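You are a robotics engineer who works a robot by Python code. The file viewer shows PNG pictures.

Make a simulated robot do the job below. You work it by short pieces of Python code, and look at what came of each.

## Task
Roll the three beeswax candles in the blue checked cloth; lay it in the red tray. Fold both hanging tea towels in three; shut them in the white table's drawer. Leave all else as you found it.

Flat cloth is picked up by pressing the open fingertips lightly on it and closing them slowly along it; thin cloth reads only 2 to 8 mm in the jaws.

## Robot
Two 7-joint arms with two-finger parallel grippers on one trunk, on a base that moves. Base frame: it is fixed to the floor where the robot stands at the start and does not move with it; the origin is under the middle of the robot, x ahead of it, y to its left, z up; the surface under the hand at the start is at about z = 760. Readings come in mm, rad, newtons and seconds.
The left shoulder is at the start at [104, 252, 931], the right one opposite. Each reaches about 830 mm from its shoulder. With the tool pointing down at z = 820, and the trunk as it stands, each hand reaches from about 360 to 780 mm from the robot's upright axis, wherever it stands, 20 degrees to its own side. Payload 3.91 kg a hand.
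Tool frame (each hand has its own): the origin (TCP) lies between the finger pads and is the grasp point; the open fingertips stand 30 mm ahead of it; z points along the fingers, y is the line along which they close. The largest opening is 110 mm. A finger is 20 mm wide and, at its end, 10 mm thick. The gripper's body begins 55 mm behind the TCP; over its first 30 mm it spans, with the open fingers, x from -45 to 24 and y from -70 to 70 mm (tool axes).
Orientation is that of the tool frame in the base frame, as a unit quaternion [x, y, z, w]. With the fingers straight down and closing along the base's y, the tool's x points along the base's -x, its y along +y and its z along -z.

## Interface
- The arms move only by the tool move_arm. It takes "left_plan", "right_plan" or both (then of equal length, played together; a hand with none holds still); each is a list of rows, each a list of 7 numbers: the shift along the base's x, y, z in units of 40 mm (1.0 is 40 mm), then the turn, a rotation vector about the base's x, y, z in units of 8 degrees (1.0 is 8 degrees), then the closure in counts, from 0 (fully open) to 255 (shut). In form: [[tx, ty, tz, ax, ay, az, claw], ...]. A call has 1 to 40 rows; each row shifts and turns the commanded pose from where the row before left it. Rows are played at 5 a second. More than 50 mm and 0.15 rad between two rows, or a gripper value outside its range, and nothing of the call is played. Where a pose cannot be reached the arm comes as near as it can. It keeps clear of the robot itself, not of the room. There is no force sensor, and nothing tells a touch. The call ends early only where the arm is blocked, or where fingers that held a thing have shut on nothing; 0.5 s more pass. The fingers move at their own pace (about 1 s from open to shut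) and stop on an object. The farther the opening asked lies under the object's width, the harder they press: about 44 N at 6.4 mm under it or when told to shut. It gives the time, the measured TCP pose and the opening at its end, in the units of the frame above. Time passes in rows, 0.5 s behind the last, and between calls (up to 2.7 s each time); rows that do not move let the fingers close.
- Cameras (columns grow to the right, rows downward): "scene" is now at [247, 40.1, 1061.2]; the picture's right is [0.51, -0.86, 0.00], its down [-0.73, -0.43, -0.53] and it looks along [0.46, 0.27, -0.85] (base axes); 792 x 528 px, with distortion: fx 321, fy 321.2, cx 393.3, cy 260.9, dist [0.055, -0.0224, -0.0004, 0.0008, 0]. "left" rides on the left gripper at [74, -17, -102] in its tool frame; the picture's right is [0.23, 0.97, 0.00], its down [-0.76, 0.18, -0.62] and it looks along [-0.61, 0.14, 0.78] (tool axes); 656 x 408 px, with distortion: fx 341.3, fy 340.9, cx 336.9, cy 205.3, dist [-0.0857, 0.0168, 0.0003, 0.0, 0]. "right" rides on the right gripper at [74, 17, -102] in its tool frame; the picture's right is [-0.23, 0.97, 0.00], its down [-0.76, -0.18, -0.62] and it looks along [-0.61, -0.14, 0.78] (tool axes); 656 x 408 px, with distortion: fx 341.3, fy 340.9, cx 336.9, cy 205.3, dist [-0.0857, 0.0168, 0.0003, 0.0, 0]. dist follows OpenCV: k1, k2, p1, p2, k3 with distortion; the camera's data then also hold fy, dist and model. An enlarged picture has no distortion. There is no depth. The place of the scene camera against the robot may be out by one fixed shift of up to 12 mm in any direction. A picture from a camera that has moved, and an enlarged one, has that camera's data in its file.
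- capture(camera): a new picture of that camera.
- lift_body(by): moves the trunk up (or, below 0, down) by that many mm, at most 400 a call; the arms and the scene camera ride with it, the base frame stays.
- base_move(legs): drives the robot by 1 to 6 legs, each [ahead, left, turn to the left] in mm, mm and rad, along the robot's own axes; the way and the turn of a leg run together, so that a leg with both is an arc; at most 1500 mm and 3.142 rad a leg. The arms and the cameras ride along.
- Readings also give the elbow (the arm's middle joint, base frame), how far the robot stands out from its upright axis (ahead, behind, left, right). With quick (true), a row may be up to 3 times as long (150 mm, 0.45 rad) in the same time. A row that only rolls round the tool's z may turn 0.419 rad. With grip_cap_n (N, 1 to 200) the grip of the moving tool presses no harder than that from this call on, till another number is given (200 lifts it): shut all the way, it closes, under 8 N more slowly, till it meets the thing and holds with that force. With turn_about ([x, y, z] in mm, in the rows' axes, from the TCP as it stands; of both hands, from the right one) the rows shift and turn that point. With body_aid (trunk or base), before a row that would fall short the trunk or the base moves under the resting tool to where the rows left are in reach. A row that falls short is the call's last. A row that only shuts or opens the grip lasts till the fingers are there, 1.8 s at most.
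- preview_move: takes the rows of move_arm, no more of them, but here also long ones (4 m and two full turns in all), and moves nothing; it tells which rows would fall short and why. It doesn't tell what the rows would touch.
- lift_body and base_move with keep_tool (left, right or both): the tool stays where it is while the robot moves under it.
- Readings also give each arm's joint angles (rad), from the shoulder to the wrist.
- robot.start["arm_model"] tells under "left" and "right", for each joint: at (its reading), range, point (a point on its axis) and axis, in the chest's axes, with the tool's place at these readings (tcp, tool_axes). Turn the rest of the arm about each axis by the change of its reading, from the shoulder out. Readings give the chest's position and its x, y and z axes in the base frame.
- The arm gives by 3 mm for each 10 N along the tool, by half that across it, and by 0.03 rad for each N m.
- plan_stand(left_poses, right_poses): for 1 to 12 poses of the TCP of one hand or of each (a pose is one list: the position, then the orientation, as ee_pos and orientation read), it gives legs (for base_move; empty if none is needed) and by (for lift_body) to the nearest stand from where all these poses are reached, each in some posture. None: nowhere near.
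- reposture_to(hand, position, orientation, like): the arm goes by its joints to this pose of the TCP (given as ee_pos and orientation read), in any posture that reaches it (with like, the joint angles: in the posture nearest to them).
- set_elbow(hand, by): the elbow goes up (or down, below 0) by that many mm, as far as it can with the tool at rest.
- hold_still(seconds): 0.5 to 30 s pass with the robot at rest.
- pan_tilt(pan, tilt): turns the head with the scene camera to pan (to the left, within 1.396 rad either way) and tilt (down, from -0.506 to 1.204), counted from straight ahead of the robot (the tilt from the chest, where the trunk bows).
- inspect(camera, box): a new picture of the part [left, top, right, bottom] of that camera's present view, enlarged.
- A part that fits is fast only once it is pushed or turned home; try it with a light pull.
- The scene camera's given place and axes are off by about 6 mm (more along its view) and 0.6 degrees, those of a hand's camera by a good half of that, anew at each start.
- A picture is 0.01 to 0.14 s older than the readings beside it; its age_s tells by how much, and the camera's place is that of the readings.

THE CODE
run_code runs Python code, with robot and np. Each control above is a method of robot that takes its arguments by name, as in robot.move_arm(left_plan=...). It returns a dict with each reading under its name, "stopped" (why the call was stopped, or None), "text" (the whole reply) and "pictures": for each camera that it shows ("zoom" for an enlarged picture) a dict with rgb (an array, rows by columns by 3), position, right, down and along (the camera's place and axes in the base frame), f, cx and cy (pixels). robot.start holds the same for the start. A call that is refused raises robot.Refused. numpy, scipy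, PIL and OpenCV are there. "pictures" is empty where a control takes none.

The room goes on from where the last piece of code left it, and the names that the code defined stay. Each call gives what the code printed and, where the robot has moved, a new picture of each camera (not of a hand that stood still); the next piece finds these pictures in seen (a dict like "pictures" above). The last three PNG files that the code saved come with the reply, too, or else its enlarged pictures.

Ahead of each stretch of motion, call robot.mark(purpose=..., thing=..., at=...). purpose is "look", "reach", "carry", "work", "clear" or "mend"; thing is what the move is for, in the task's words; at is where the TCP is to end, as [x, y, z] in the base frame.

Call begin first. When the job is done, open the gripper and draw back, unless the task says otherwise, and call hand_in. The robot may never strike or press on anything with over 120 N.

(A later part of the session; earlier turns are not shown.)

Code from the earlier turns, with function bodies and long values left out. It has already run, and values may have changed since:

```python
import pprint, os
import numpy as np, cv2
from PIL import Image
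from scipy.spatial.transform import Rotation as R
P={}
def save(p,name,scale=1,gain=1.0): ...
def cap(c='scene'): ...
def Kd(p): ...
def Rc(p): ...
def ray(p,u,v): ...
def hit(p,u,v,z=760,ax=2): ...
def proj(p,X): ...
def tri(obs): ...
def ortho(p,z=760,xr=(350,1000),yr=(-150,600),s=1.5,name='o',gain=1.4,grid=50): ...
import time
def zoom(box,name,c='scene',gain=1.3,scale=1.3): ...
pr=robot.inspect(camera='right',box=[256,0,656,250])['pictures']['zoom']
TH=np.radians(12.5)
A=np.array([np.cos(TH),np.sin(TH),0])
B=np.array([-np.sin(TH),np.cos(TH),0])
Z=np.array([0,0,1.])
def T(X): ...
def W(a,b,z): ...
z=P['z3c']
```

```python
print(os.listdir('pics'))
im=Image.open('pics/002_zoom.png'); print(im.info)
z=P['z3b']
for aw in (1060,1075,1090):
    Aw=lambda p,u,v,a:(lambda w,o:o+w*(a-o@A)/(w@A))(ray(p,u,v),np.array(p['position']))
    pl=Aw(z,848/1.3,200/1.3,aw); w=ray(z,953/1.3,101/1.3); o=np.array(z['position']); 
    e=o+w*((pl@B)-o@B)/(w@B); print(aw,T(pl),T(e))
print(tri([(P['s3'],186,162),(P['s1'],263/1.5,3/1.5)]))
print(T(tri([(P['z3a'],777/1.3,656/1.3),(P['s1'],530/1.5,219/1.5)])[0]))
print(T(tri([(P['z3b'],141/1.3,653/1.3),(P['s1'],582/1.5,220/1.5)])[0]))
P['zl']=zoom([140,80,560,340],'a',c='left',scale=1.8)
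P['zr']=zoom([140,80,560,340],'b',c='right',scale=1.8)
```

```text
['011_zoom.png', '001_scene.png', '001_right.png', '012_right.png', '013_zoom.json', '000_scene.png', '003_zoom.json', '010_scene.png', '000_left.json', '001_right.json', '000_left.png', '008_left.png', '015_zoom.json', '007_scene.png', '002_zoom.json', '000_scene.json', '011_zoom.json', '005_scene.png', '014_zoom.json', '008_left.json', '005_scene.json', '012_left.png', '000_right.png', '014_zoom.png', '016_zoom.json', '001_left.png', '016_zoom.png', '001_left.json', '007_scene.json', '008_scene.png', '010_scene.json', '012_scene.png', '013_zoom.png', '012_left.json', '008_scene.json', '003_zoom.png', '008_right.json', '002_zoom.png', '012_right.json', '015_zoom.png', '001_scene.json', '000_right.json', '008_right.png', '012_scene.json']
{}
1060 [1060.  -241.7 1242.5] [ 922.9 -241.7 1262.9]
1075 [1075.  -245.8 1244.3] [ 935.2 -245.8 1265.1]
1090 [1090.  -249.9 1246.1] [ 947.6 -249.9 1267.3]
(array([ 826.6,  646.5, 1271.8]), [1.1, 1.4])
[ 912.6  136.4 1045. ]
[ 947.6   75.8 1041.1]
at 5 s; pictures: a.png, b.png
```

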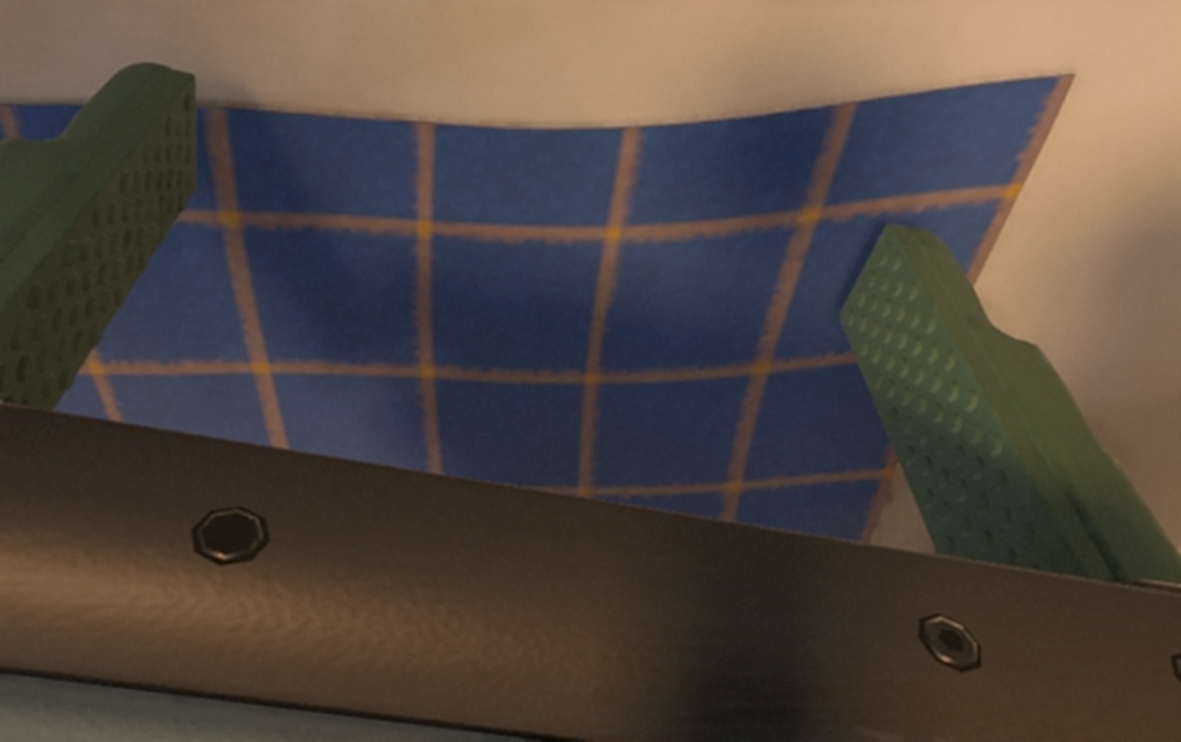

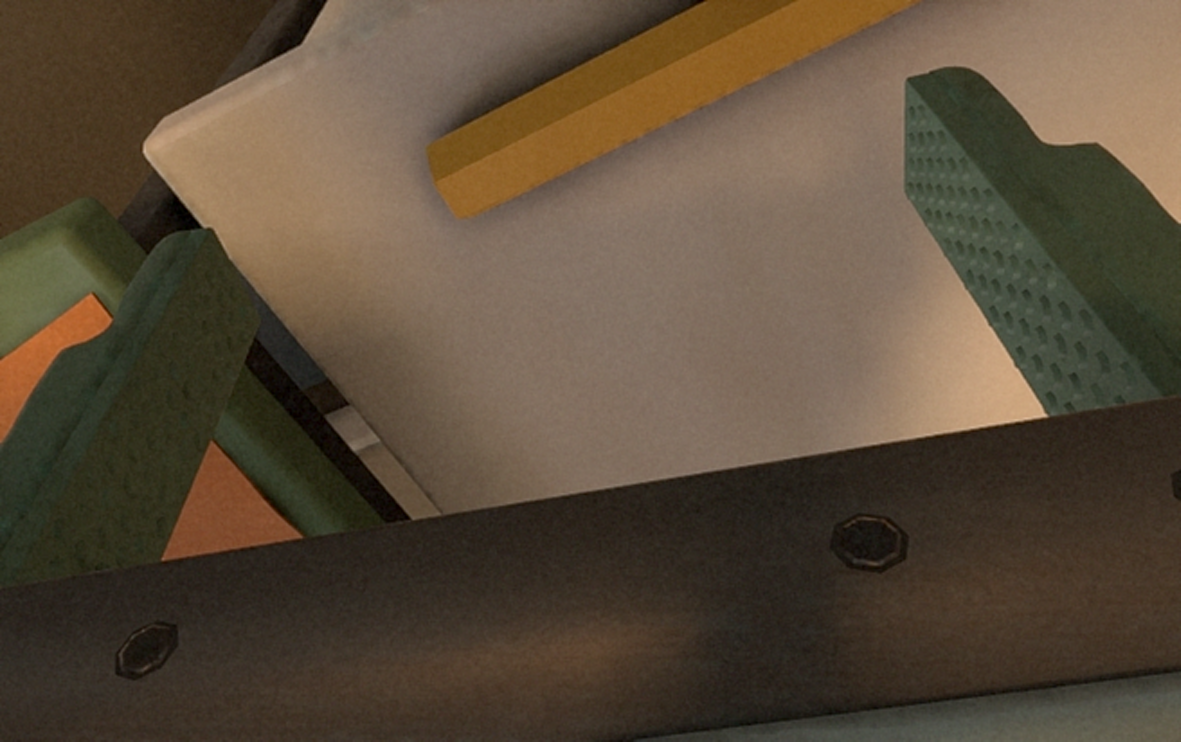

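```python
import json
from scipy.optimize import least_squares
def loadp(n):
    j=json.load(open(f'pics/{n}.json')); j['rgb']=np.array(Image.open(f'pics/{n}.png').convert('RGB')); return j
P['z0a']=loadp('002_zoom');P['z0b']=loadp('003_zoom')
print({k:v for k,v in P['z0a'].items() if k!='rgb'})
def crop(p,box,s,name,gain=1.6):
    im=p['rgb'][box[1]:box[3],box[0]:box[2]]
    im=(255*(im/255.)**(1/gain)).astype(np.uint8)
    im=cv2.resize(im,None,fx=s,fy=s,interpolation=cv2.INTER_CUBIC); Image.fromarray(im).save(name+'.png')
s=robot.start
def pose(s,h): return np.array(s[h+'_ee_pos']),R.from_quat(s[h+'_orientation'])
def tips(s,h,zz=30):
    p,r=pose(s,h); w=s[h+'_grip_width']/2
    return np.array([p+r.apply([x,y,zz]) for y in(-w,w) for x in(-10,10)])
print(proj(P['zl'],tips(s,'left'))*1.8); print(proj(P['zr'],tips(s,'right'))*1.8)
print((proj(P['z0a'],tips(s,'left'))-[150,220])*4); print((proj(P['z0b'],tips(s,'right'))-[200,250])*2.5)
crop(P['z0a'],[150,220,420,380],4,'a');crop(P['z0b'],[200,250,640,480],2.5,'b')
```

```text
{'position': [247.0, 40.1, 1061.2], 'right': [0.5116, -0.8592, 0.0], 'down': [-0.728, -0.4335, -0.5311], 'along': [0.4563, 0.2717, -0.8473], 'f': 649.3, 'cx': 577.4, 'cy': 513.1, 'age_s': 0.089}
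[[206.67660756 207.78252317]
 [206.47464903  91.89867441]
 [839.23672305 330.11786537]
 [889.44787014 235.9385301 ]]
[[261.45023785 325.57091821]
 [210.72521673 230.93794522]
 [893.77474726 199.31204807]
 [893.34495844  82.70610559]]
[[892.27003005 408.79639669]
 [808.70881346 483.75769454]
 [396.32443945 184.11710541]
 [307.98913556 249.17569113]]
[[898.82130031 352.82435556]
 [881.55590755 436.81462869]
 [219.57541978 114.38982367]
 [182.22615673 181.35630827]]
at 5 s; pictures: a.png, b.png
```

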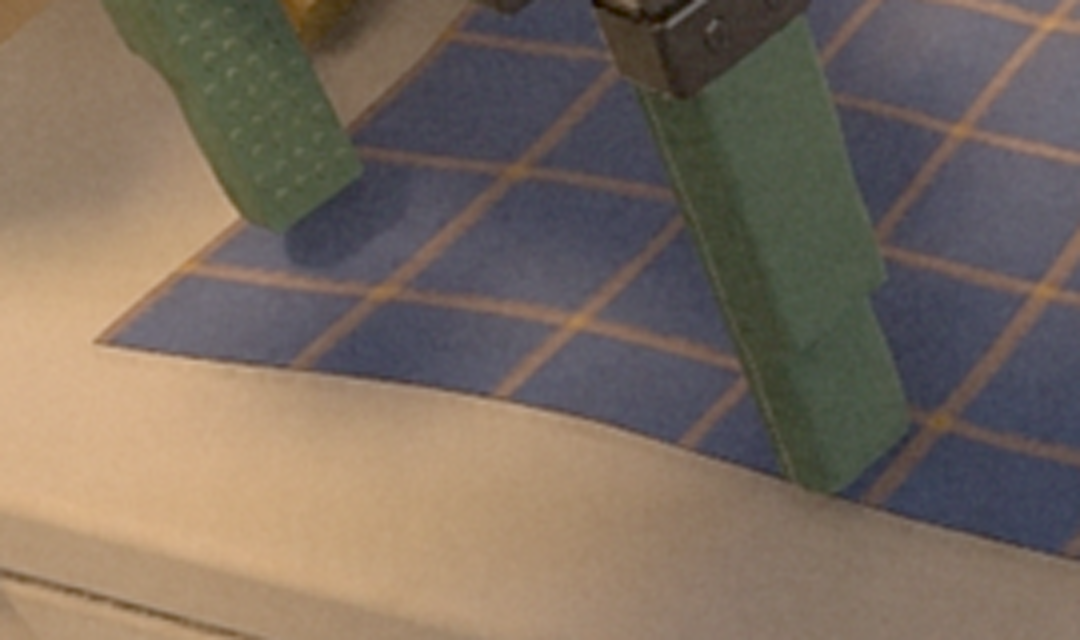

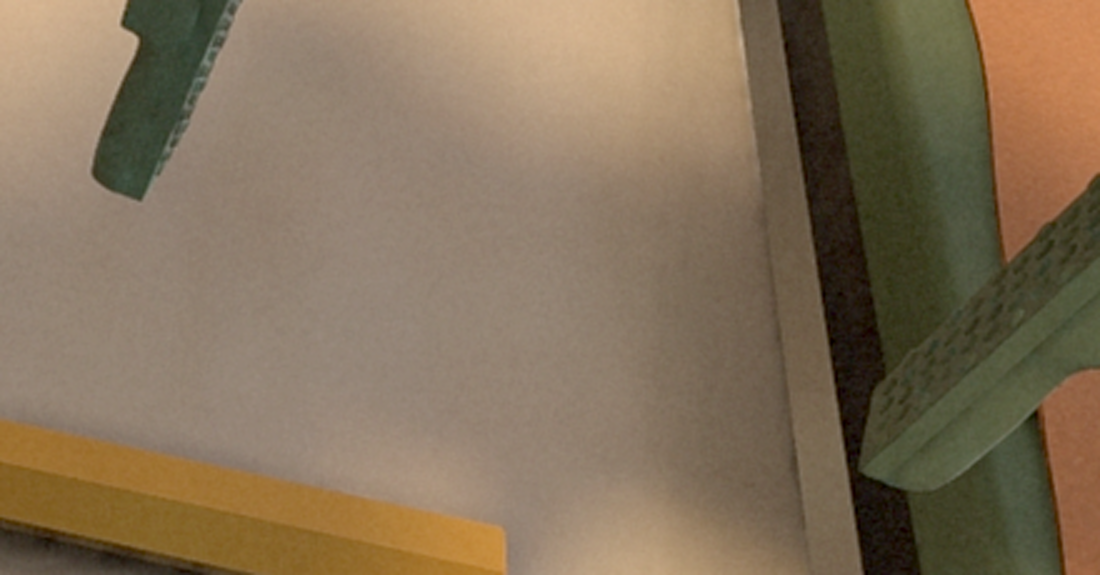

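```python
def corr(p,c):
    q=dict(p); M=Rc(p); q['position']=np.array(p['position'],float)+M.T@c[:3]
    M2=R.from_rotvec(c[3:6]).as_matrix().T@M
    q['right'],q['down'],q['along']=M2; return q
tl,tr=tips(s,'left'),tips(s,'right')
ca=lambda u,v:(150+u/4-.4,220+v/4-.4); cb=lambda u,v:(200+u/2.5-.3,250+v/2.5-.3); h=lambda u,v,k=1.8:(u/k-.2,v/k-.2)
fixed=[('L',P['zl'],tl[0],h(195,190),0),('L',P['zl'],tl[1],h(195,74),0),('L',P['zl'],tl[2],h(840,318),0),('L',P['zl'],tl[3],h(889,223),0),
('R',P['zr'],tr[0],h(261,325),0),('R',P['zr'],tr[1],h(212,228),0),('R',P['zr'],tr[2],h(904,190),0),('R',P['zr'],tr[3],h(905,78),0),
('S',P['z0a'],tl[2],ca(362,172),1),('S',P['z0a'],tl[3],ca(281,233),1),('S',P['z0a'],tl[1],ca(785,478),1),
('S',P['z0b'],tr[0],cb(874,388),2),('S',P['z0b'],tr[1],cb(859,472),2),('S',P['z0b'],tr[3],cb(141,201),2)]
shared=[[('L',P['zl'],h(1075,74)),('S',P['z0a'],ca(93,344))],[('L',P['zl'],h(810,216)),('S',P['z0a'],ca(381,294))],[('L',P['zl'],h(612,234)),('S',P['z0a'],ca(577,323))],[('L',P['zl'],h(230,216)),('S',P['z0a'],ca(937,422))],[('L',P['zl'],h(763,369)),('S',P['z0a'],ca(514,173))],[('L',P['zl'],h(259,368)),('S',P['z0a'],ca(1043,293))],
[('R',P['zr'],h(143,150)),('S',P['s0'],(667.5,305))],[('R',pr,h(836,20,1.6)),('S',P['z0b'],(36,402))],[('R',pr,h(836,73,1.6)),('S',P['z0b'],(41,384))],[('R',pr,h(122,419,1.6)),('S',P['z0b'],(402,461))]]
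X0=[tri([(p,*uv) for _,p,uv in o])[0] for o in shared]
def res(x):
    c=dict(S=x[:6],L=x[6:12],R=x[12:18]); off=[np.zeros(3),x[18:21],x[21:24]]; X=x[24:].reshape(-1,3); r=[]
    for k,p,Xf,uv,o in fixed: r+=list((proj(corr(p,c[k]),Xf+off[o])[0]-uv)/1.2)
    for Xi,o in zip(X,shared):
        for k,p,uv in o: r+=list((proj(corr(p,c[k]),Xi+off[dict(S=0,L=1,R=2)[k]]*-1)[0]-uv)/1.2)
    r+=list(x[:3]/7)+list(x[3:6]/.008)+list(x[6:9]/2.5)+list(x[9:12]/.005)+list(x[12:15]/2.5)+list(x[15:18]/.005)+list(x[18:24]/2)
    return r
sol=least_squares(res,np.r_[np.zeros(24),np.ravel(X0)],x_scale='jac'); x=sol.x
np.set_printoptions(precision=3,suppress=True,linewidth=150)
print(sol.cost,x[:24].reshape(-1,3)); print(x[24:].reshape(-1,3))
CAL=dict(scene=x[:6].copy(),left=x[6:12].copy(),right=x[12:18].copy())
```

```text
16.474758834701685 [[ 6.189 -3.123  6.023]
 [-0.    -0.    -0.006]
 [ 0.838  1.881  2.253]
 [-0.001  0.001 -0.002]
 [-0.769  0.285  2.205]
 [-0.001 -0.     0.002]
 [ 2.668 -1.845  0.974]
 [-3.337  2.035 -0.693]]
[[ 416.047  452.262  759.753]
 [ 450.533  420.932  759.325]
 [ 462.494  387.172  759.096]
 [ 474.936  318.902  758.967]
 [ 486.603  426.224  758.272]
 [ 510.372  325.183  758.016]
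 [ 513.171 -125.513  757.558]
 [ 485.772  154.837  771.135]
 [ 497.787  157.337  772.126]
 [ 544.828  -38.948  778.559]]
at 5 s; pictures: none, as the robot has not moved
```

```python
def C(p,c='scene'): return corr(p,CAL[c])
def orthoT(p,z=760,ar=(430,1070),br=(-260,460),s=1.5,name='o',gain=1.4,grid=50,plane='z'):
    Wd=int((br[1]-br[0])*s);H=int((ar[1]-ar[0])*s)
    bs=br[1]-(np.arange(Wd)+.5)/s; as_=ar[1]-(np.arange(H)+.5)/s
    Aa,Bb=np.meshgrid(as_,bs,indexing='ij')
    if plane=='z': X=Aa.reshape(-1,1)*A+Bb.reshape(-1,1)*B+z*Z
    elif plane=='a': X=Aa.reshape(-1,1)*Z+Bb.reshape(-1,1)*B+z*A
    else: X=Aa.reshape(-1,1)*Z+Bb.reshape(-1,1)*A+z*B
    uv=proj(p,X).reshape(H,Wd,2).astype(np.float32)
    im=cv2.remap(p['rgb'],uv[...,0],uv[...,1],cv2.INTER_CUBIC)
    im=(255*(im/255.)**(1/gain)).astype(np.uint8).copy()
    if grid:
        ov=im.copy(); xs=range(int(np.ceil(ar[0]/grid)*grid),int(ar[1]),grid); ys=range(int(np.ceil(br[0]/grid)*grid),int(br[1]),grid)
        for x in xs: r=int((ar[1]-x)*s); cv2.line(ov,(0,r),(Wd,r),(255,255,255),1)
        for y in ys: c=int((br[1]-y)*s); cv2.line(ov,(c,0),(c,H),(255,255,255),1)
        im=cv2.addWeighted(im,.75,ov,.25,0)
        for x in xs: cv2.putText(im,str(x),(2,int((ar[1]-x)*s)-2),0,.42,(0,255,255),1)
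        for y in ys: cv2.putText(im,str(y),(int((br[1]-y)*s)+2,12),0,.42,(0,255,255),1)
    if name: Image.fromarray(im).save(name+'.png')
    return im
orthoT(C(P['s0']),name='a');orthoT(C(P['s1']),name='b'); orthoT(C(P['s3']),z=935,ar=(950,1350),br=(-300,520),plane='a',name='c')
AM=robot.start['arm_model']
def rotm(ax,t):
    x,y,z=ax; K=np.array([[0,-z,y],[z,0,-x],[-y,x,0]]); return np.eye(3)+np.sin(t)*K+(1-np.cos(t))*K@K
for hh in AM:
    m=AM[hh]; m['ax']=np.array(m['axis']); m['ax']/=np.linalg.norm(m['ax'],axis=1)[:,None]; m['pt']=np.array(m['point']); m['R0']=R.from_matrix(np.array(m['tool_axes']).T).as_matrix(); m['rg']=np.array(m['range'])
def chest(s): return np.array(s['chest position']),R.from_matrix(np.array(s['chest axes']).T).as_matrix()
def fk(hh,q,ch):
    m=AM[hh]; Rm=ch[1].copy(); t=ch[0].copy(); pts=[];axs=[]
    for i in range(7):
        pts.append(Rm@m['pt'][i]+t); axs.append(Rm@m['ax'][i])
        Ri=rotm(m['ax'][i],q[i]-m['at'][i]); t=t+Rm@(m['pt'][i]-Ri@m['pt'][i]); Rm=Rm@Ri
    return Rm@np.array(m['tcp'])+t,Rm@m['R0'],np.array(pts),np.array(axs)
def ik(hh,p,Rt,q0,ch,it=60,mid=0.03):
    q=np.array(q0,float); rg=AM[hh]['rg']; c=rg.mean(1); hw=(rg[:,1]-rg[:,0])/2
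    for k in range(it):
        pp,Rr,pts,axs=fk(hh,q,ch)
        e=np.r_[(p-pp)/300,R.from_matrix(Rt@Rr.T).as_rotvec()]
        if np.linalg.norm(e)<1e-3 and k>3: break
        J=np.vstack([np.cross(axs,pp-pts).T/300,axs.T]); Ji=J.T@np.linalg.inv(J@J.T+1e-3*np.eye(6))
        dq=Ji@e+(np.eye(7)-Ji@J)@(-mid*((q-c)/hw)**5*3)
        dq*=min(1,.3/np.abs(dq).max()); q=np.clip(q+dq,rg[:,0]+.02,rg[:,1]-.02)
    return q,np.linalg.norm(e[:3])*300,np.linalg.norm(e[3:]),pts
for hh in AM: print(fk(hh,s[hh+'_joint angles'],chest(s))[0],fk(hh,s[hh+'_joint angles'],chest(s))[2])
```

```text
[449.934 374.325 803.573] [[103.537 182.    931.384]
 [103.537 252.    931.384]
 [128.187 348.671 934.778]
 [214.244 566.869 948.135]
 [304.097 519.957 965.013]
 [451.411 374.637 993.556]
 [450.961 374.534 938.521]]
[501.408  -3.32  899.982] [[ 103.537 -182.     931.384]
 [ 103.537 -252.     931.384]
 [ 195.636 -273.825  963.214]
 [ 416.187 -295.384 1041.107]
 [ 461.932 -206.033 1063.276]
 [ 500.417   -2.48  1089.934]
 [ 500.666   -2.75  1034.968]]
at 5 s; pictures: a.png, b.png, c.png
```

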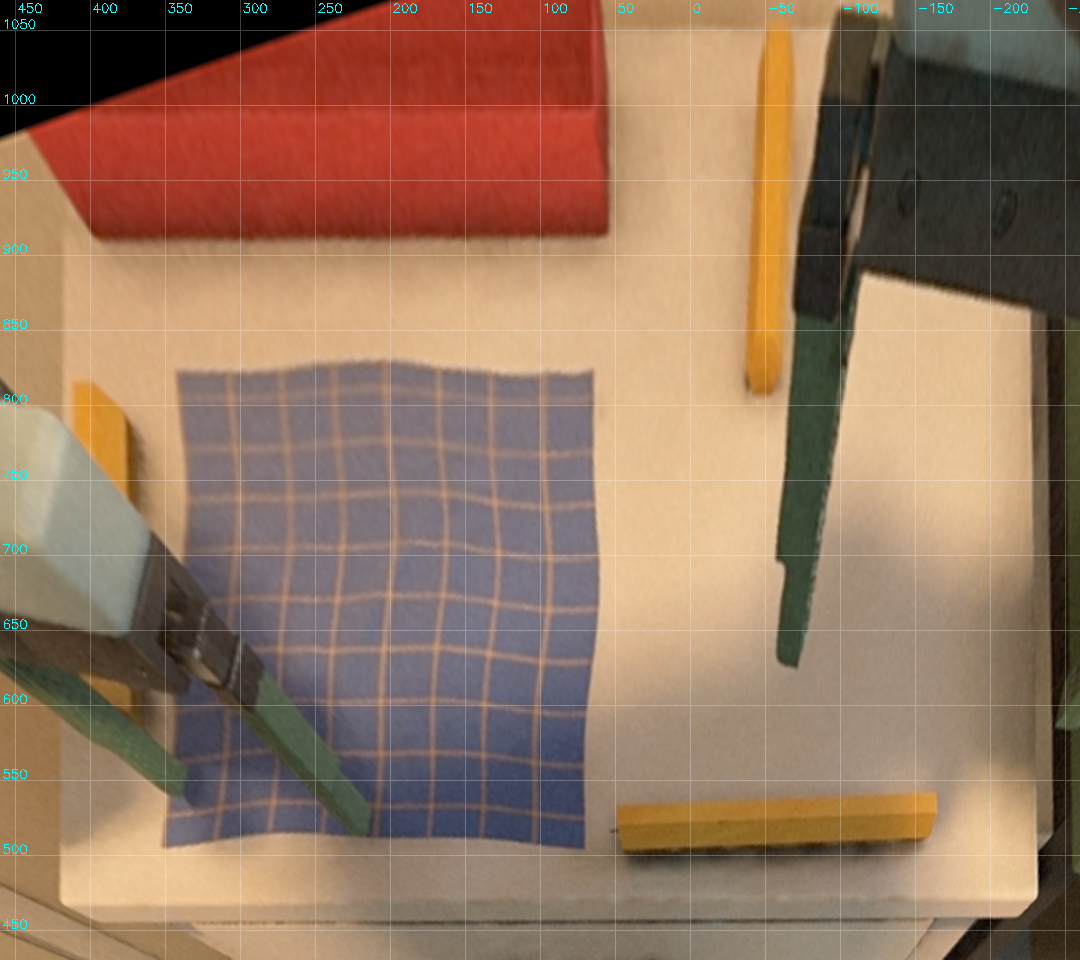

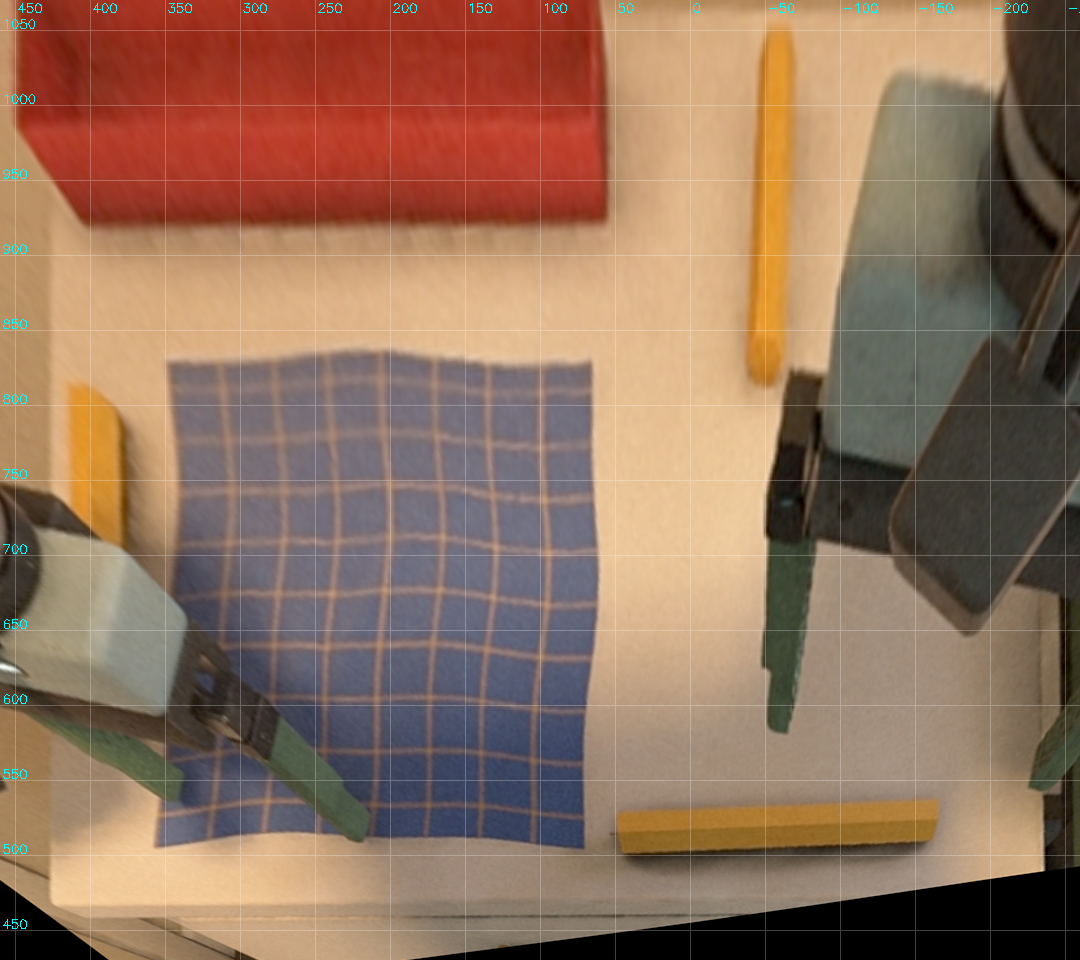

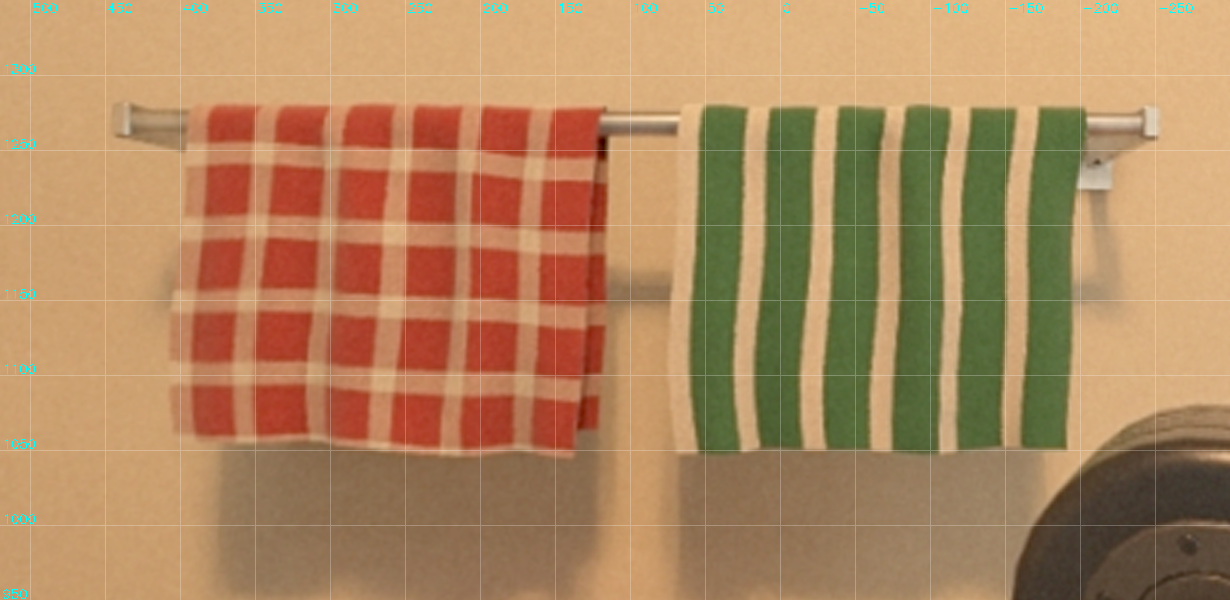

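```python
for uv in [(130,300),(280,410),(435,525)]:
    print([hit(P['s0'],*uv,zz).round() for zz in (950,300,0)])
def ori(yaw=0,pitch=0,roll=0):
    # yaw about z (deg, table frame); pitch>0: fingers lean away from robot (+a); roll>0: fingers lean to +b
    base=R.from_quat([0,1,0,0])
    return R.from_rotvec(TH*Z)*R.from_rotvec([0,-np.radians(pitch),0])*R.from_rotvec([np.radians(roll),0,0])*R.from_rotvec(np.radians(yaw)*Z)*base
def PO(a,b,z,*o): return list(W(a,b,z))+list(ori(*o).as_quat())
def ps(l,r):
    try:
        kw={}
        if l: kw['left_poses']=l
        if r: kw['right_poses']=r
        o=robot.plan_stand(**kw); print(o['text'])
    except Exception as e: print('ERR',e)
ps([PO(967,300,800,90)],[PO(967,160,800,-90)])
ps([PO(1000,300,800,90),PO(520,300,790,90)],[PO(1000,160,800,-90),PO(520,130,790,-90)])
ps([PO(1040,200,800,90)],[PO(1040,0,800,-90)])
ps([PO(935,380,1060,90,90)],[PO(935,150,1060,-90,90)])
ps([PO(1200,200,800,90)],[PO(1200,0,800,-90)])
```

```text
[array([242., 151., 950.]), array([214., 799., 300.]), array([ 200., 1098.,    0.])]
[array([241.,  78., 950.]), array([209., 300., 300.]), array([194., 403.,   0.])]
[array([242.,  24., 950.]), array([209., -70., 300.]), array([ 195., -113.,    0.])]
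legs: [[600.0, 825.0, 0.0], [0.0, 0.0, -0.524]]
by: 200.0
legs: None
by: None
legs: None
by: None
legs: [[225.0, 225.0, 0.0]]
by: 0.0
legs: None
by: None
at 5 s; pictures: scene
```

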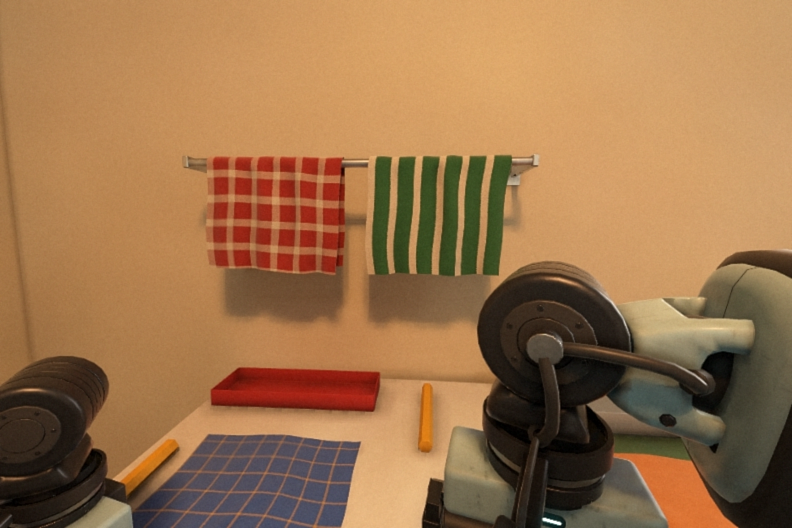

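```python
def ps2(l,r):
    kw={}
    if l: kw['left_poses']=l
    if r: kw['right_poses']=r
    o=robot.plan_stand(**kw)
    if o.get('legs') is None: return None
    L=o['legs']
    if not L: return 'here',o['by']
    return L,T([L[0][0],L[0][1],0])[:2],o['by']
t0=time.time()
for a in (800,850,900,930,960):
    for b in (230,):
        print(a,b,ps2([PO(a,b+80,800,90)],[PO(a,b-80,800,-90)]))
for a in (850,900,950,1000):
    print(a,ps2(None,[PO(a,-50,790,0)]))
print(time.time()-t0)
```

```text
800 230 ([[225.0, 225.0, 0.0], [0.0, 0.0, 0.262]], array([268.4, 171. ]), 0.0)
850 230 ([[225.0, 225.0, 0.0], [0.0, 0.0, 0.262]], array([268.4, 171. ]), 0.0)
900 230 ([[300.0, 150.0, 0.0], [0.0, 0.0, 0.262]], array([325.4,  81.5]), 0.0)
930 230 ([[300.0, 150.0, 0.0], [0.0, 0.0, 0.262]], array([325.4,  81.5]), 0.0)
960 230 ([[600.0, 825.0, 0.0], [0.0, 0.0, -0.524]], array([764.3, 675.6]), 200.0)
850 ([[300.0, 150.0, 0.0]], array([325.4,  81.5]), 0.0)
900 ([[300.0, 150.0, 0.0], [0.0, 0.0, 0.262]], array([325.4,  81.5]), 0.0)
950 ([[225.0, 225.0, 0.0], [0.0, 0.0, 0.524]], array([268.4, 171. ]), 0.0)
1000 ([[225.0, 75.0, 0.0], [0.0, 0.0, 1.047]], array([235.9,  24.5]), 0.0)
2.0522778034210205
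at 5 s; pictures: scene
```

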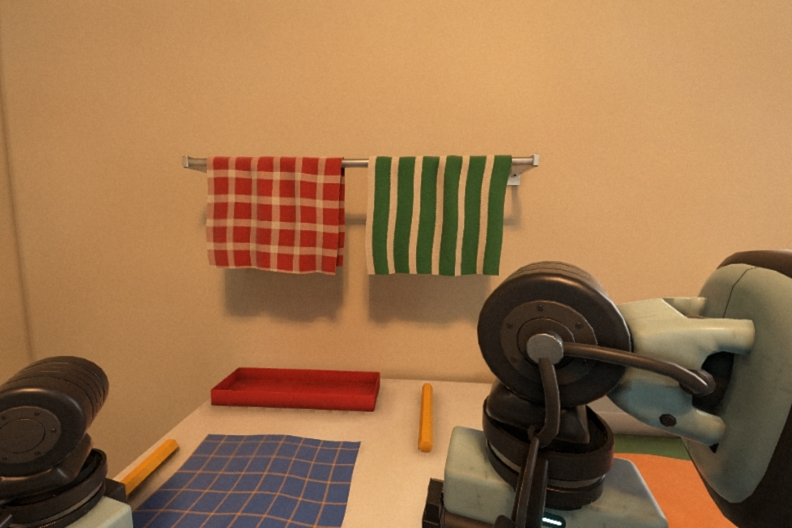

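```python
from scipy.interpolate import PchipInterpolator, CubicHermiteSpline
S=robot.start; S=dict(S)
CLAW={'left':0,'right':0}
def claw(w): return int(round(np.clip(255*(1-w/110.),0,255)))
def K(a,b,z,yaw=0,pitch=0,roll=0,w=None,n=None,tip=False,rot=None):
    r=ori(yaw,pitch,roll) if rot is None else rot; p=W(a,b,z)
    if tip: p=p-r.apply([0,0,30])
    return dict(p=p,r=r,w=w,n=n)
CMD={h_:pose(S,h_) for h_ in('left','right')}
def seglens(h,ks,v,om,start=None):
    p,r=start or CMD[h]; out=[]
    for k in ks:
        out.append(k['n'] if k.get('n') else max(1,np.linalg.norm(k['p']-p)/v,np.degrees((k['r']*r.inv()).magnitude())/om)); p,r=k['p'],k['r']
    return np.array(out,float)
def sample(h,ks,t,N,ease=True):
    p0,r0=CMD[h]; g=CLAW[h]; Ps=[p0];Rs=[r0];G=[g]
    for k in ks:
        Ps.append(k['p']);Rs.append(k['r']); g=g if k['w'] is None else claw(k['w']); G.append(g)
    rm=Rs[0]*R.from_rotvec((Rs[0].inv()*Rs[-1]).as_rotvec()/2)
    Y=np.c_[np.array(Ps),np.array([(r*rm.inv()).as_rotvec() for r in Rs])]
    t=np.r_[0,np.cumsum(t)]; t=t/t[-1]*N
    d=PchipInterpolator(t,Y).derivative()(t)
    if ease:
        d[0]=0.45*(Y[1]-Y[0])/(t[1]-t[0]); d[-1]=0.3*(Y[-1]-Y[-2])/(t[-1]-t[-2])
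    f=CubicHermiteSpline(t,Y,d); tt=np.arange(1,N+1); y=f(tt)
    return [(yy[:3],R.from_rotvec(yy[3:])*rm,int(round(gg))) for yy,gg in zip(y,np.interp(tt,t,G))]
def torows(h,seq):
    p,r=CMD[h]; rows=[]
    for pp,rr,g in seq:
        rows.append([float(x) for x in np.r_[(pp-p)/40,np.degrees((rr*r.inv()).as_rotvec())/8]]+[g]); p,r=pp,rr
    return rows
def build(left=None,right=None,v=32,om=6.0,ease=True):
    ks={h:k for h,k in(('left',left),('right',right)) if k}
    ts={h:seglens(h,k,v,om) for h,k in ks.items()}
    if len(ks)==2 and len(left)==len(right): m=np.maximum(ts['left'],ts['right']); ts={h:m for h in ks}
    N=int(np.ceil(max(t.sum() for t in ts.values())-1e-6))
    while True:
        seq={h:sample(h,ks[h],ts[h],N,ease) for h in ks}; rows={h:torows(h,seq[h]) for h in ks}
        a=np.vstack([np.array(r) for r in rows.values()])
        if np.linalg.norm(a[:,:3],axis=1).max()*40<48 and np.radians(np.linalg.norm(a[:,3:6],axis=1).max()*8)<.146: break
        N+=1
    return seq,rows
def desc(r):
    z=r.apply([0,0,1]); y=r.apply([0,1,0]); return 'z',np.round([z@A,z@B,z[2]],2),'y',np.round([y@A,y@B,y[2]],2)
def status(o=None):
    o=o or S
    for h in('left','right'):
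        p,r=pose(o,h); print(h,'T',T(p),'err',T(p-CMD[h][0]),'ang %.1f'%np.degrees((r*CMD[h][1].inv()).magnitude()),'w',o[h+'_grip_width'],'q',o[h+'_joint angles'],'elb',T(o[h+'_elbow']))
    print('t',o['time_s'],'stopped',o['stopped'],'base',T(list(o['robot x, y, heading'][:2])+[0])[:2],np.degrees(o['robot x, y, heading'][2]).round(1),'chest',T(o['chest position']),'out',o['stands out'])
def upd(o,sync=()):
    global S; S=o
    for h in sync: CMD[h]=pose(o,h)
def prev(left=None,right=None,**kw):
    seq,rows=build(left,right,**kw); N=len(next(iter(rows.values())))
    o=robot.preview_move(**{h+'_plan':r[:40] for h,r in rows.items()}); print(N,'rows:',o['text'][:900])
def go(left=None,right=None,v=32,om=6.0,ease=True,quiet=False,**kw):
    seq,rows=build(left,right,v,om,ease); N=len(next(iter(rows.values())))
    for i in range(0,N,40):
        o=robot.move_arm(**{h+'_plan':r[i:i+40] for h,r in rows.items()},**kw)
        j=min(N,i+40)-1
        for h in seq: CMD[h]=seq[h][j][:2]; CLAW[h]=seq[h][j][2]
        upd(o)
        if o['stopped']:
            print('STOPPED',o['text']); upd(o,seq.keys()); status(); raise RuntimeError(o['stopped'])
    if not quiet: print(N,'rows'); status()
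    return o
def grip(left=None,right=None,**kw):
    pl={}
    for h,w in(('left',left),('right',right)):
        if w is not None: CLAW[h]=claw(w); pl[h+'_plan']=[[0]*6+[CLAW[h]]]
    o=robot.move_arm(**pl,**kw); upd(o); print('grip',o['left_grip_width'],o['right_grip_width'],o['stopped']); return o
def stand(a,b,dz=0,hd=None):
    hd=TH if hd is None else np.radians(hd); Rz=R.from_rotvec([0,0,hd]).as_matrix(); c0=chest(robot.start)
    return W(a,b,0)+Rz@(c0[0]+[1.3,0,dz]),Rz@c0[1]
def chk(h,ks,ch,q=None):
    q=S[h+'_joint angles'] if q is None else q
    for k in ks:
        q,e,er,pts=ik(h,k['p'],k['r'].as_matrix(),q,ch,it=150); print(h,T(k['p']),'e %.1f %.2f'%(e,er),q.round(2),'elb',T(pts[3]))
    return q
ch=stand(130,170)
chk('right',[K(518,-58,793,-88)],chest(S)); chk('left',[K(688,385,793,0)],chest(S))
chk('right',[K(600,100,850,-90),K(680,206,795,-90),K(800,50,850,-45,10),K(900,-50,793,0,22),K(800,50,850,-45,10),K(697,206,810,-90,0,-22),K(815,110,790,-90,10),K(670,110,800,-90,-10),K(520,110,790,-90,0),K(780,110,800,-90,-10)],ch)
chk('left',[K(700,300,850,-45),K(714,206,795,-90),K(815,300,790,-90,10),K(670,300,800,-90,-10),K(520,300,790,-90),K(780,300,800,-90,-10)],ch)
prev(left=[K(600,330,860,0),K(688,385,850,0,w=50)],right=[K(505,-80,885,-50),K(518,-58,850,-88,w=50)])
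```

```text
right [518. -58. 793.] e 0.1 0.00 [ 2.5   0.05 -1.72  1.45 -1.31  1.47 -0.45] elb [ 366.8 -326.  1007.6]
left [688. 385. 793.] e 0.1 0.00 [ 2.35  1.1  -1.54  1.22  1.57 -1.68  0.35] elb [390.7 460.6 948.1]
right [600. 100. 850.] e 0.0 0.00 [ 2.65  0.45 -1.69  1.9  -1.22  1.51 -0.15] elb [ 525.3 -199.4 1047.6]
right [680. 206. 795.] e 0.0 0.00 [ 2.49  0.08 -1.72  1.38 -1.32  1.49 -0.3 ] elb [ 561.2  -78.3 1003. ]
right [800.  50. 850.] e 0.0 0.00 [ 2.52  0.34 -1.68  1.22 -1.47  1.52 -1.48] elb [ 548.3 -166.2 1010.8]
right [900. -50. 793.] e 0.0 0.00 [ 2.38  0.4  -1.7   0.96 -1.64  1.24 -2.56] elb [ 551.1 -184.5  965.5]
right [800.  50. 850.] e 0.0 0.00 [ 2.49  0.35 -1.63  1.22 -1.51  1.55 -1.48] elb [ 549.9 -166.8 1003.7]
right [697. 206. 810.] e 0.1 0.00 [ 2.49 -0.18 -1.76  1.02 -1.42  1.85 -0.42] elb [550.2   5.8 998.6]
right [815. 110. 790.] e 0.0 0.00 [ 2.4   0.17 -1.69  1.07 -1.54  1.45 -0.68] elb [ 565.  -109.4  975.3]
right [670. 110. 800.] e 0.0 0.00 [ 2.41  0.33 -1.61  1.5  -1.27  1.66 -0.39] elb [ 556.2 -161.3  977.5]
right [520. 110. 790.] e 0.0 0.00 [ 2.47  0.44 -1.61  2.19 -1.39  1.5   0.17] elb [ 541.8 -197.5  995.6]
right [780. 110. 800.] e 0.1 0.00 [ 2.39  0.07 -1.64  0.81 -1.32  1.74 -0.82] elb [566.6 -75.3 971. ]
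left [700. 300. 850.] e 0.1 0.00 [ 2.43  0.5  -1.49  1.58  1.72 -1.73  0.31] elb [536.  556.  986.1]
left [714. 206. 795.] e 0.0 0.00 [ 2.34  0.25 -1.52  1.4   1.63 -1.65 -0.41] elb [563.8 474.4 958.6]
left [815. 300. 790.] e 0.0 0.00 [ 2.33  0.35 -1.54  1.2   1.48 -1.53 -0.73] elb [556.6 509.5 953.7]
left [670. 300. 800.] e 0.0 0.00 [ 2.32  0.51 -1.49  1.61  1.78 -1.76 -0.44] elb [539.  559.  951.4]
left [520. 300. 790.] e 0.0 0.00 [ 2.34  0.68 -1.48  2.31  1.71 -1.63  0.07] elb [511.5 607.7 957.2]
left [780. 300. 800.] e 0.0 0.00 [ 2.34  0.26 -1.54  0.98  1.72 -1.79 -0.83] elb [563.  478.9 959.2]
13 rows: every row is in reach
at 5 s; pictures: scene
```

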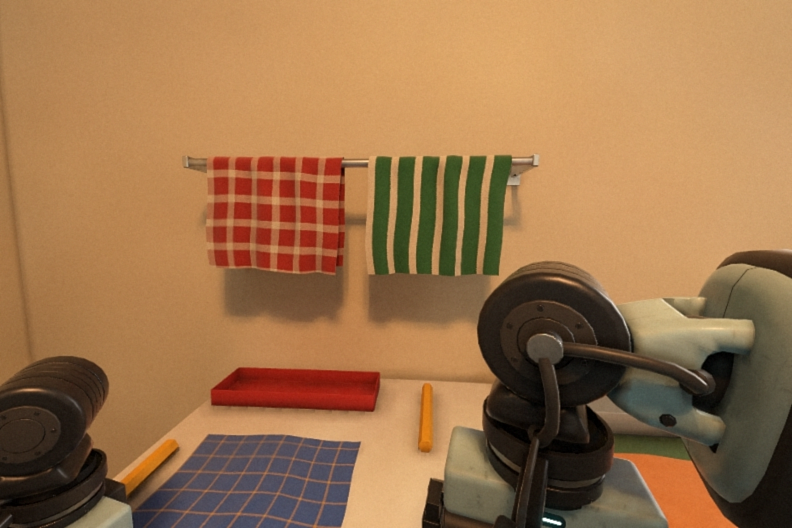

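```python
robot.mark(purpose='reach',thing='beeswax candles',at=list(W(688,385,793)))
upd(robot.pan_tilt(pan=0.12,tilt=0.9))
o=go(left=[K(580,310,855,-5,w=90),K(686,385,845,0,w=50)],right=[K(503,-82,880,-45,w=90),K(518,-58,840,-88,w=50)])
pc=o['pictures']; print(pc.keys())
orthoT(C(pc['left'],'left'),z=778,ar=(550,830),br=(290,470),s=3,name='a',grid=20)
orthoT(C(pc['right'],'right'),z=778,ar=(440,600),br=(-190,80),s=3,name='b',grid=20)
orthoT(C(pc['scene']),z=778,name='c')
```

```text
13 rows
left T [685.8 385.2 844.7] err [-0.2  0.2 -0.3] ang 0.4 w 50.0 q [2.412, 1.07, -1.48, 1.183, 1.557, -1.812, 0.33] elb [395.  455.2 963. ]
right T [517.9 -58.1 839.7] err [-0.1 -0.1 -0.3] ang 0.2 w 50.0 q [2.58, 0.045, -1.688, 1.415, -1.241, 1.525, -0.478] elb [ 359.6 -322.3 1034. ]
t 9.3 stopped None base [-1.2  0.4] 0.1 chest [ 85.7 -19.  944.9] out [640.0, 320.0, 600.0, 310.0]
dict_keys([])
Traceback (most recent call last):
  File "code14", line 6, in <module>
    orthoT(C(pc['left'],'left'),z=778,ar=(550,830),br=(290,470),s=3,name='a',grid=20)
             ~~^^^^^^^^
KeyError: 'left'
at 9 s; pictures: scene, right, left
```

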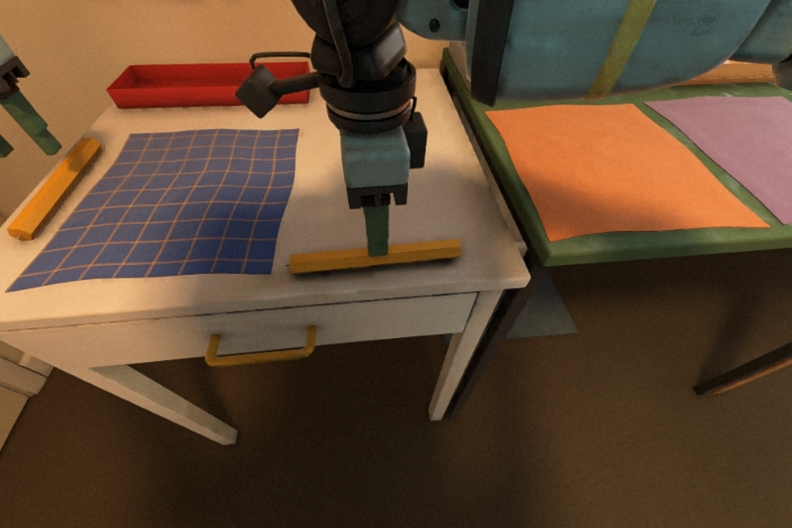

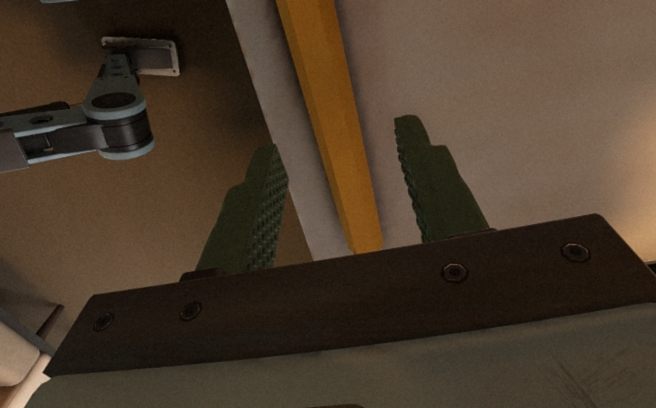

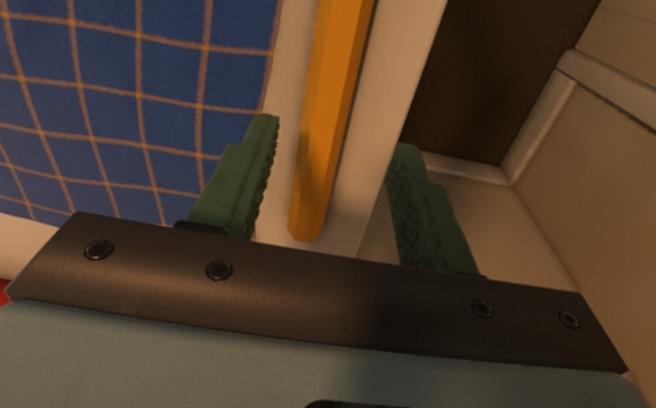

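```python
pc=seen; P['s4']=seen['scene']; P['l4']=seen['left']; P['r4']=seen['right']
orthoT(C(pc['left'],'left'),z=769,ar=(550,830),br=(290,470),s=3,name='a',grid=20)
orthoT(C(pc['right'],'right'),z=769,ar=(440,600),br=(-190,80),s=3,name='b',grid=20)
orthoT(C(pc['scene']),z=769,name='c')
for uv in [(501,167),(556,70),(410,150),(600,5)]: print(T(hit(C(pc['left'],'left'),*uv,0)))
for uv in [(176,42),(178,74),(103,38)]: print(T(hit(C(pc['right'],'right'),*uv,20)))
print([T(hit(C(pc['right'],'right'),152,120,zz)) for zz in (200,300,400,500)])
```

```text
[1064.4 1030.4   -0. ]
[ 737.  1025.6    0. ]
[1075.2  712.    -0. ]
[ 560.5 1043.9   -0. ]
[ 89.4 -97.6  20. ]
[  56.9 -175.    20. ]
[-95.2 -42.4  20. ]
[array([  37.6, -223.5,  200. ]), array([ 104.5, -191.3,  300. ]), array([ 171.3, -159. ,  400. ]), array([ 238.2, -126.7,  500. ])]
at 9 s; pictures: a.png, b.png, c.png
```

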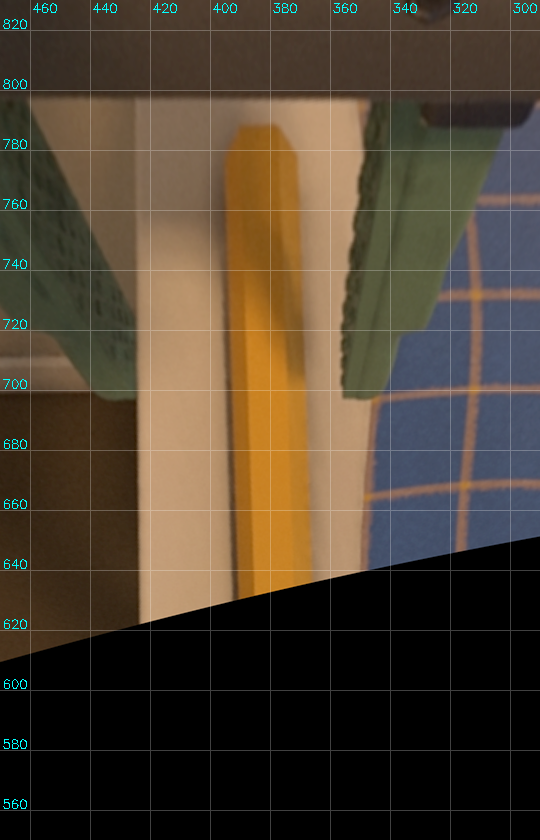

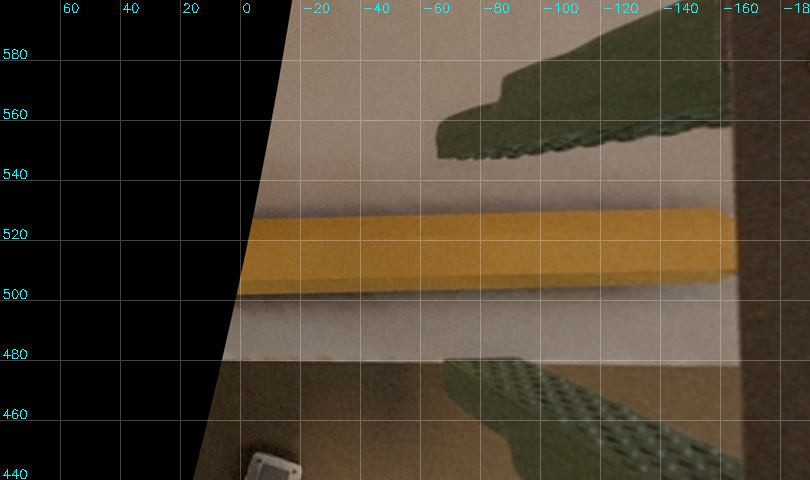

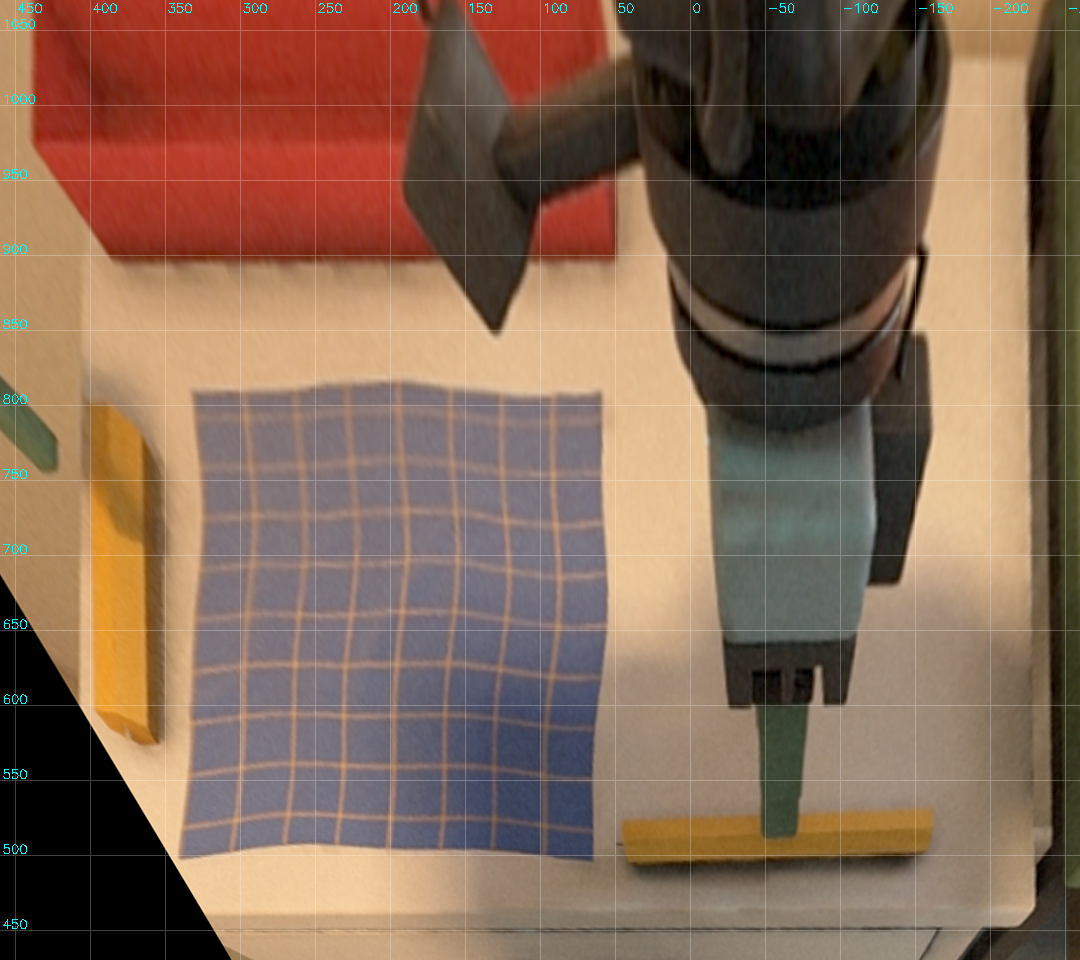

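```python
go(left=[K(679,380.5,815,1.8,w=44),K(678,380,793.5,1.8,w=44)],right=[K(516.5,-57,812,-88.5,w=44),K(516.5,-57,793.5,-88.5,w=44)],v=16)
grip(0,0,grip_cap_n=12)
P['l5']=cap('left');P['r5']=cap('right')
robot.mark(purpose='carry',thing='beeswax candles',at=list(W(714,206,797)))
go(left=[K(676,378,825,0),K(610,330,850,-40)],right=[K(518,-57,825,-88.5),K(520,-130,850,-95)],v=28)
save(P['l5'],'a',1.3,1.4);save(P['r5'],'b',1.3,1.4)
```

```text
4 rows
left T [678.4 379.9 793.4] err [ 0.4 -0.1 -0.1] ang 0.1 w 43.9 q [2.349, 1.124, -1.536, 1.292, 1.574, -1.688, 0.419] elb [384.1 466.9 946.8]
right T [516.5 -57.1 793.5] err [-0.  -0.1  0. ] ang 0.2 w 45.0 q [2.515, 0.049, -1.73, 1.459, -1.3, 1.456, -0.442] elb [ 366.  -325.9 1010. ]
t 10.5 stopped None base [-1.2  0.4] 0.1 chest [ 86.3 -19.1 943.1] out [630.0, 320.0, 600.0, 310.0]
grip 24.5 24.5 None
8 rows
left T [610.3 330.6 849.6] err [ 0.3  0.6 -0.4] ang 0.2 w 24.1 q [2.436, 1.218, -1.473, 1.646, 1.655, -1.831, -0.038] elb [358. 488. 959.]
right T [ 519.7 -130.2  850.1] err [-0.3 -0.2  0.1] ang 0.3 w 24.5 q [2.615, 0.234, -1.71, 1.529, -1.227, 1.527, -0.438] elb [ 340.2 -382.8 1042.1]
t 14.4 stopped None base [-1.2  0.4] 0.1 chest [ 86.3 -19.  943.5] out [590.0, 320.0, 620.0, 360.0]
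at 14 s; pictures: scene, right, left, a.png, b.png
```

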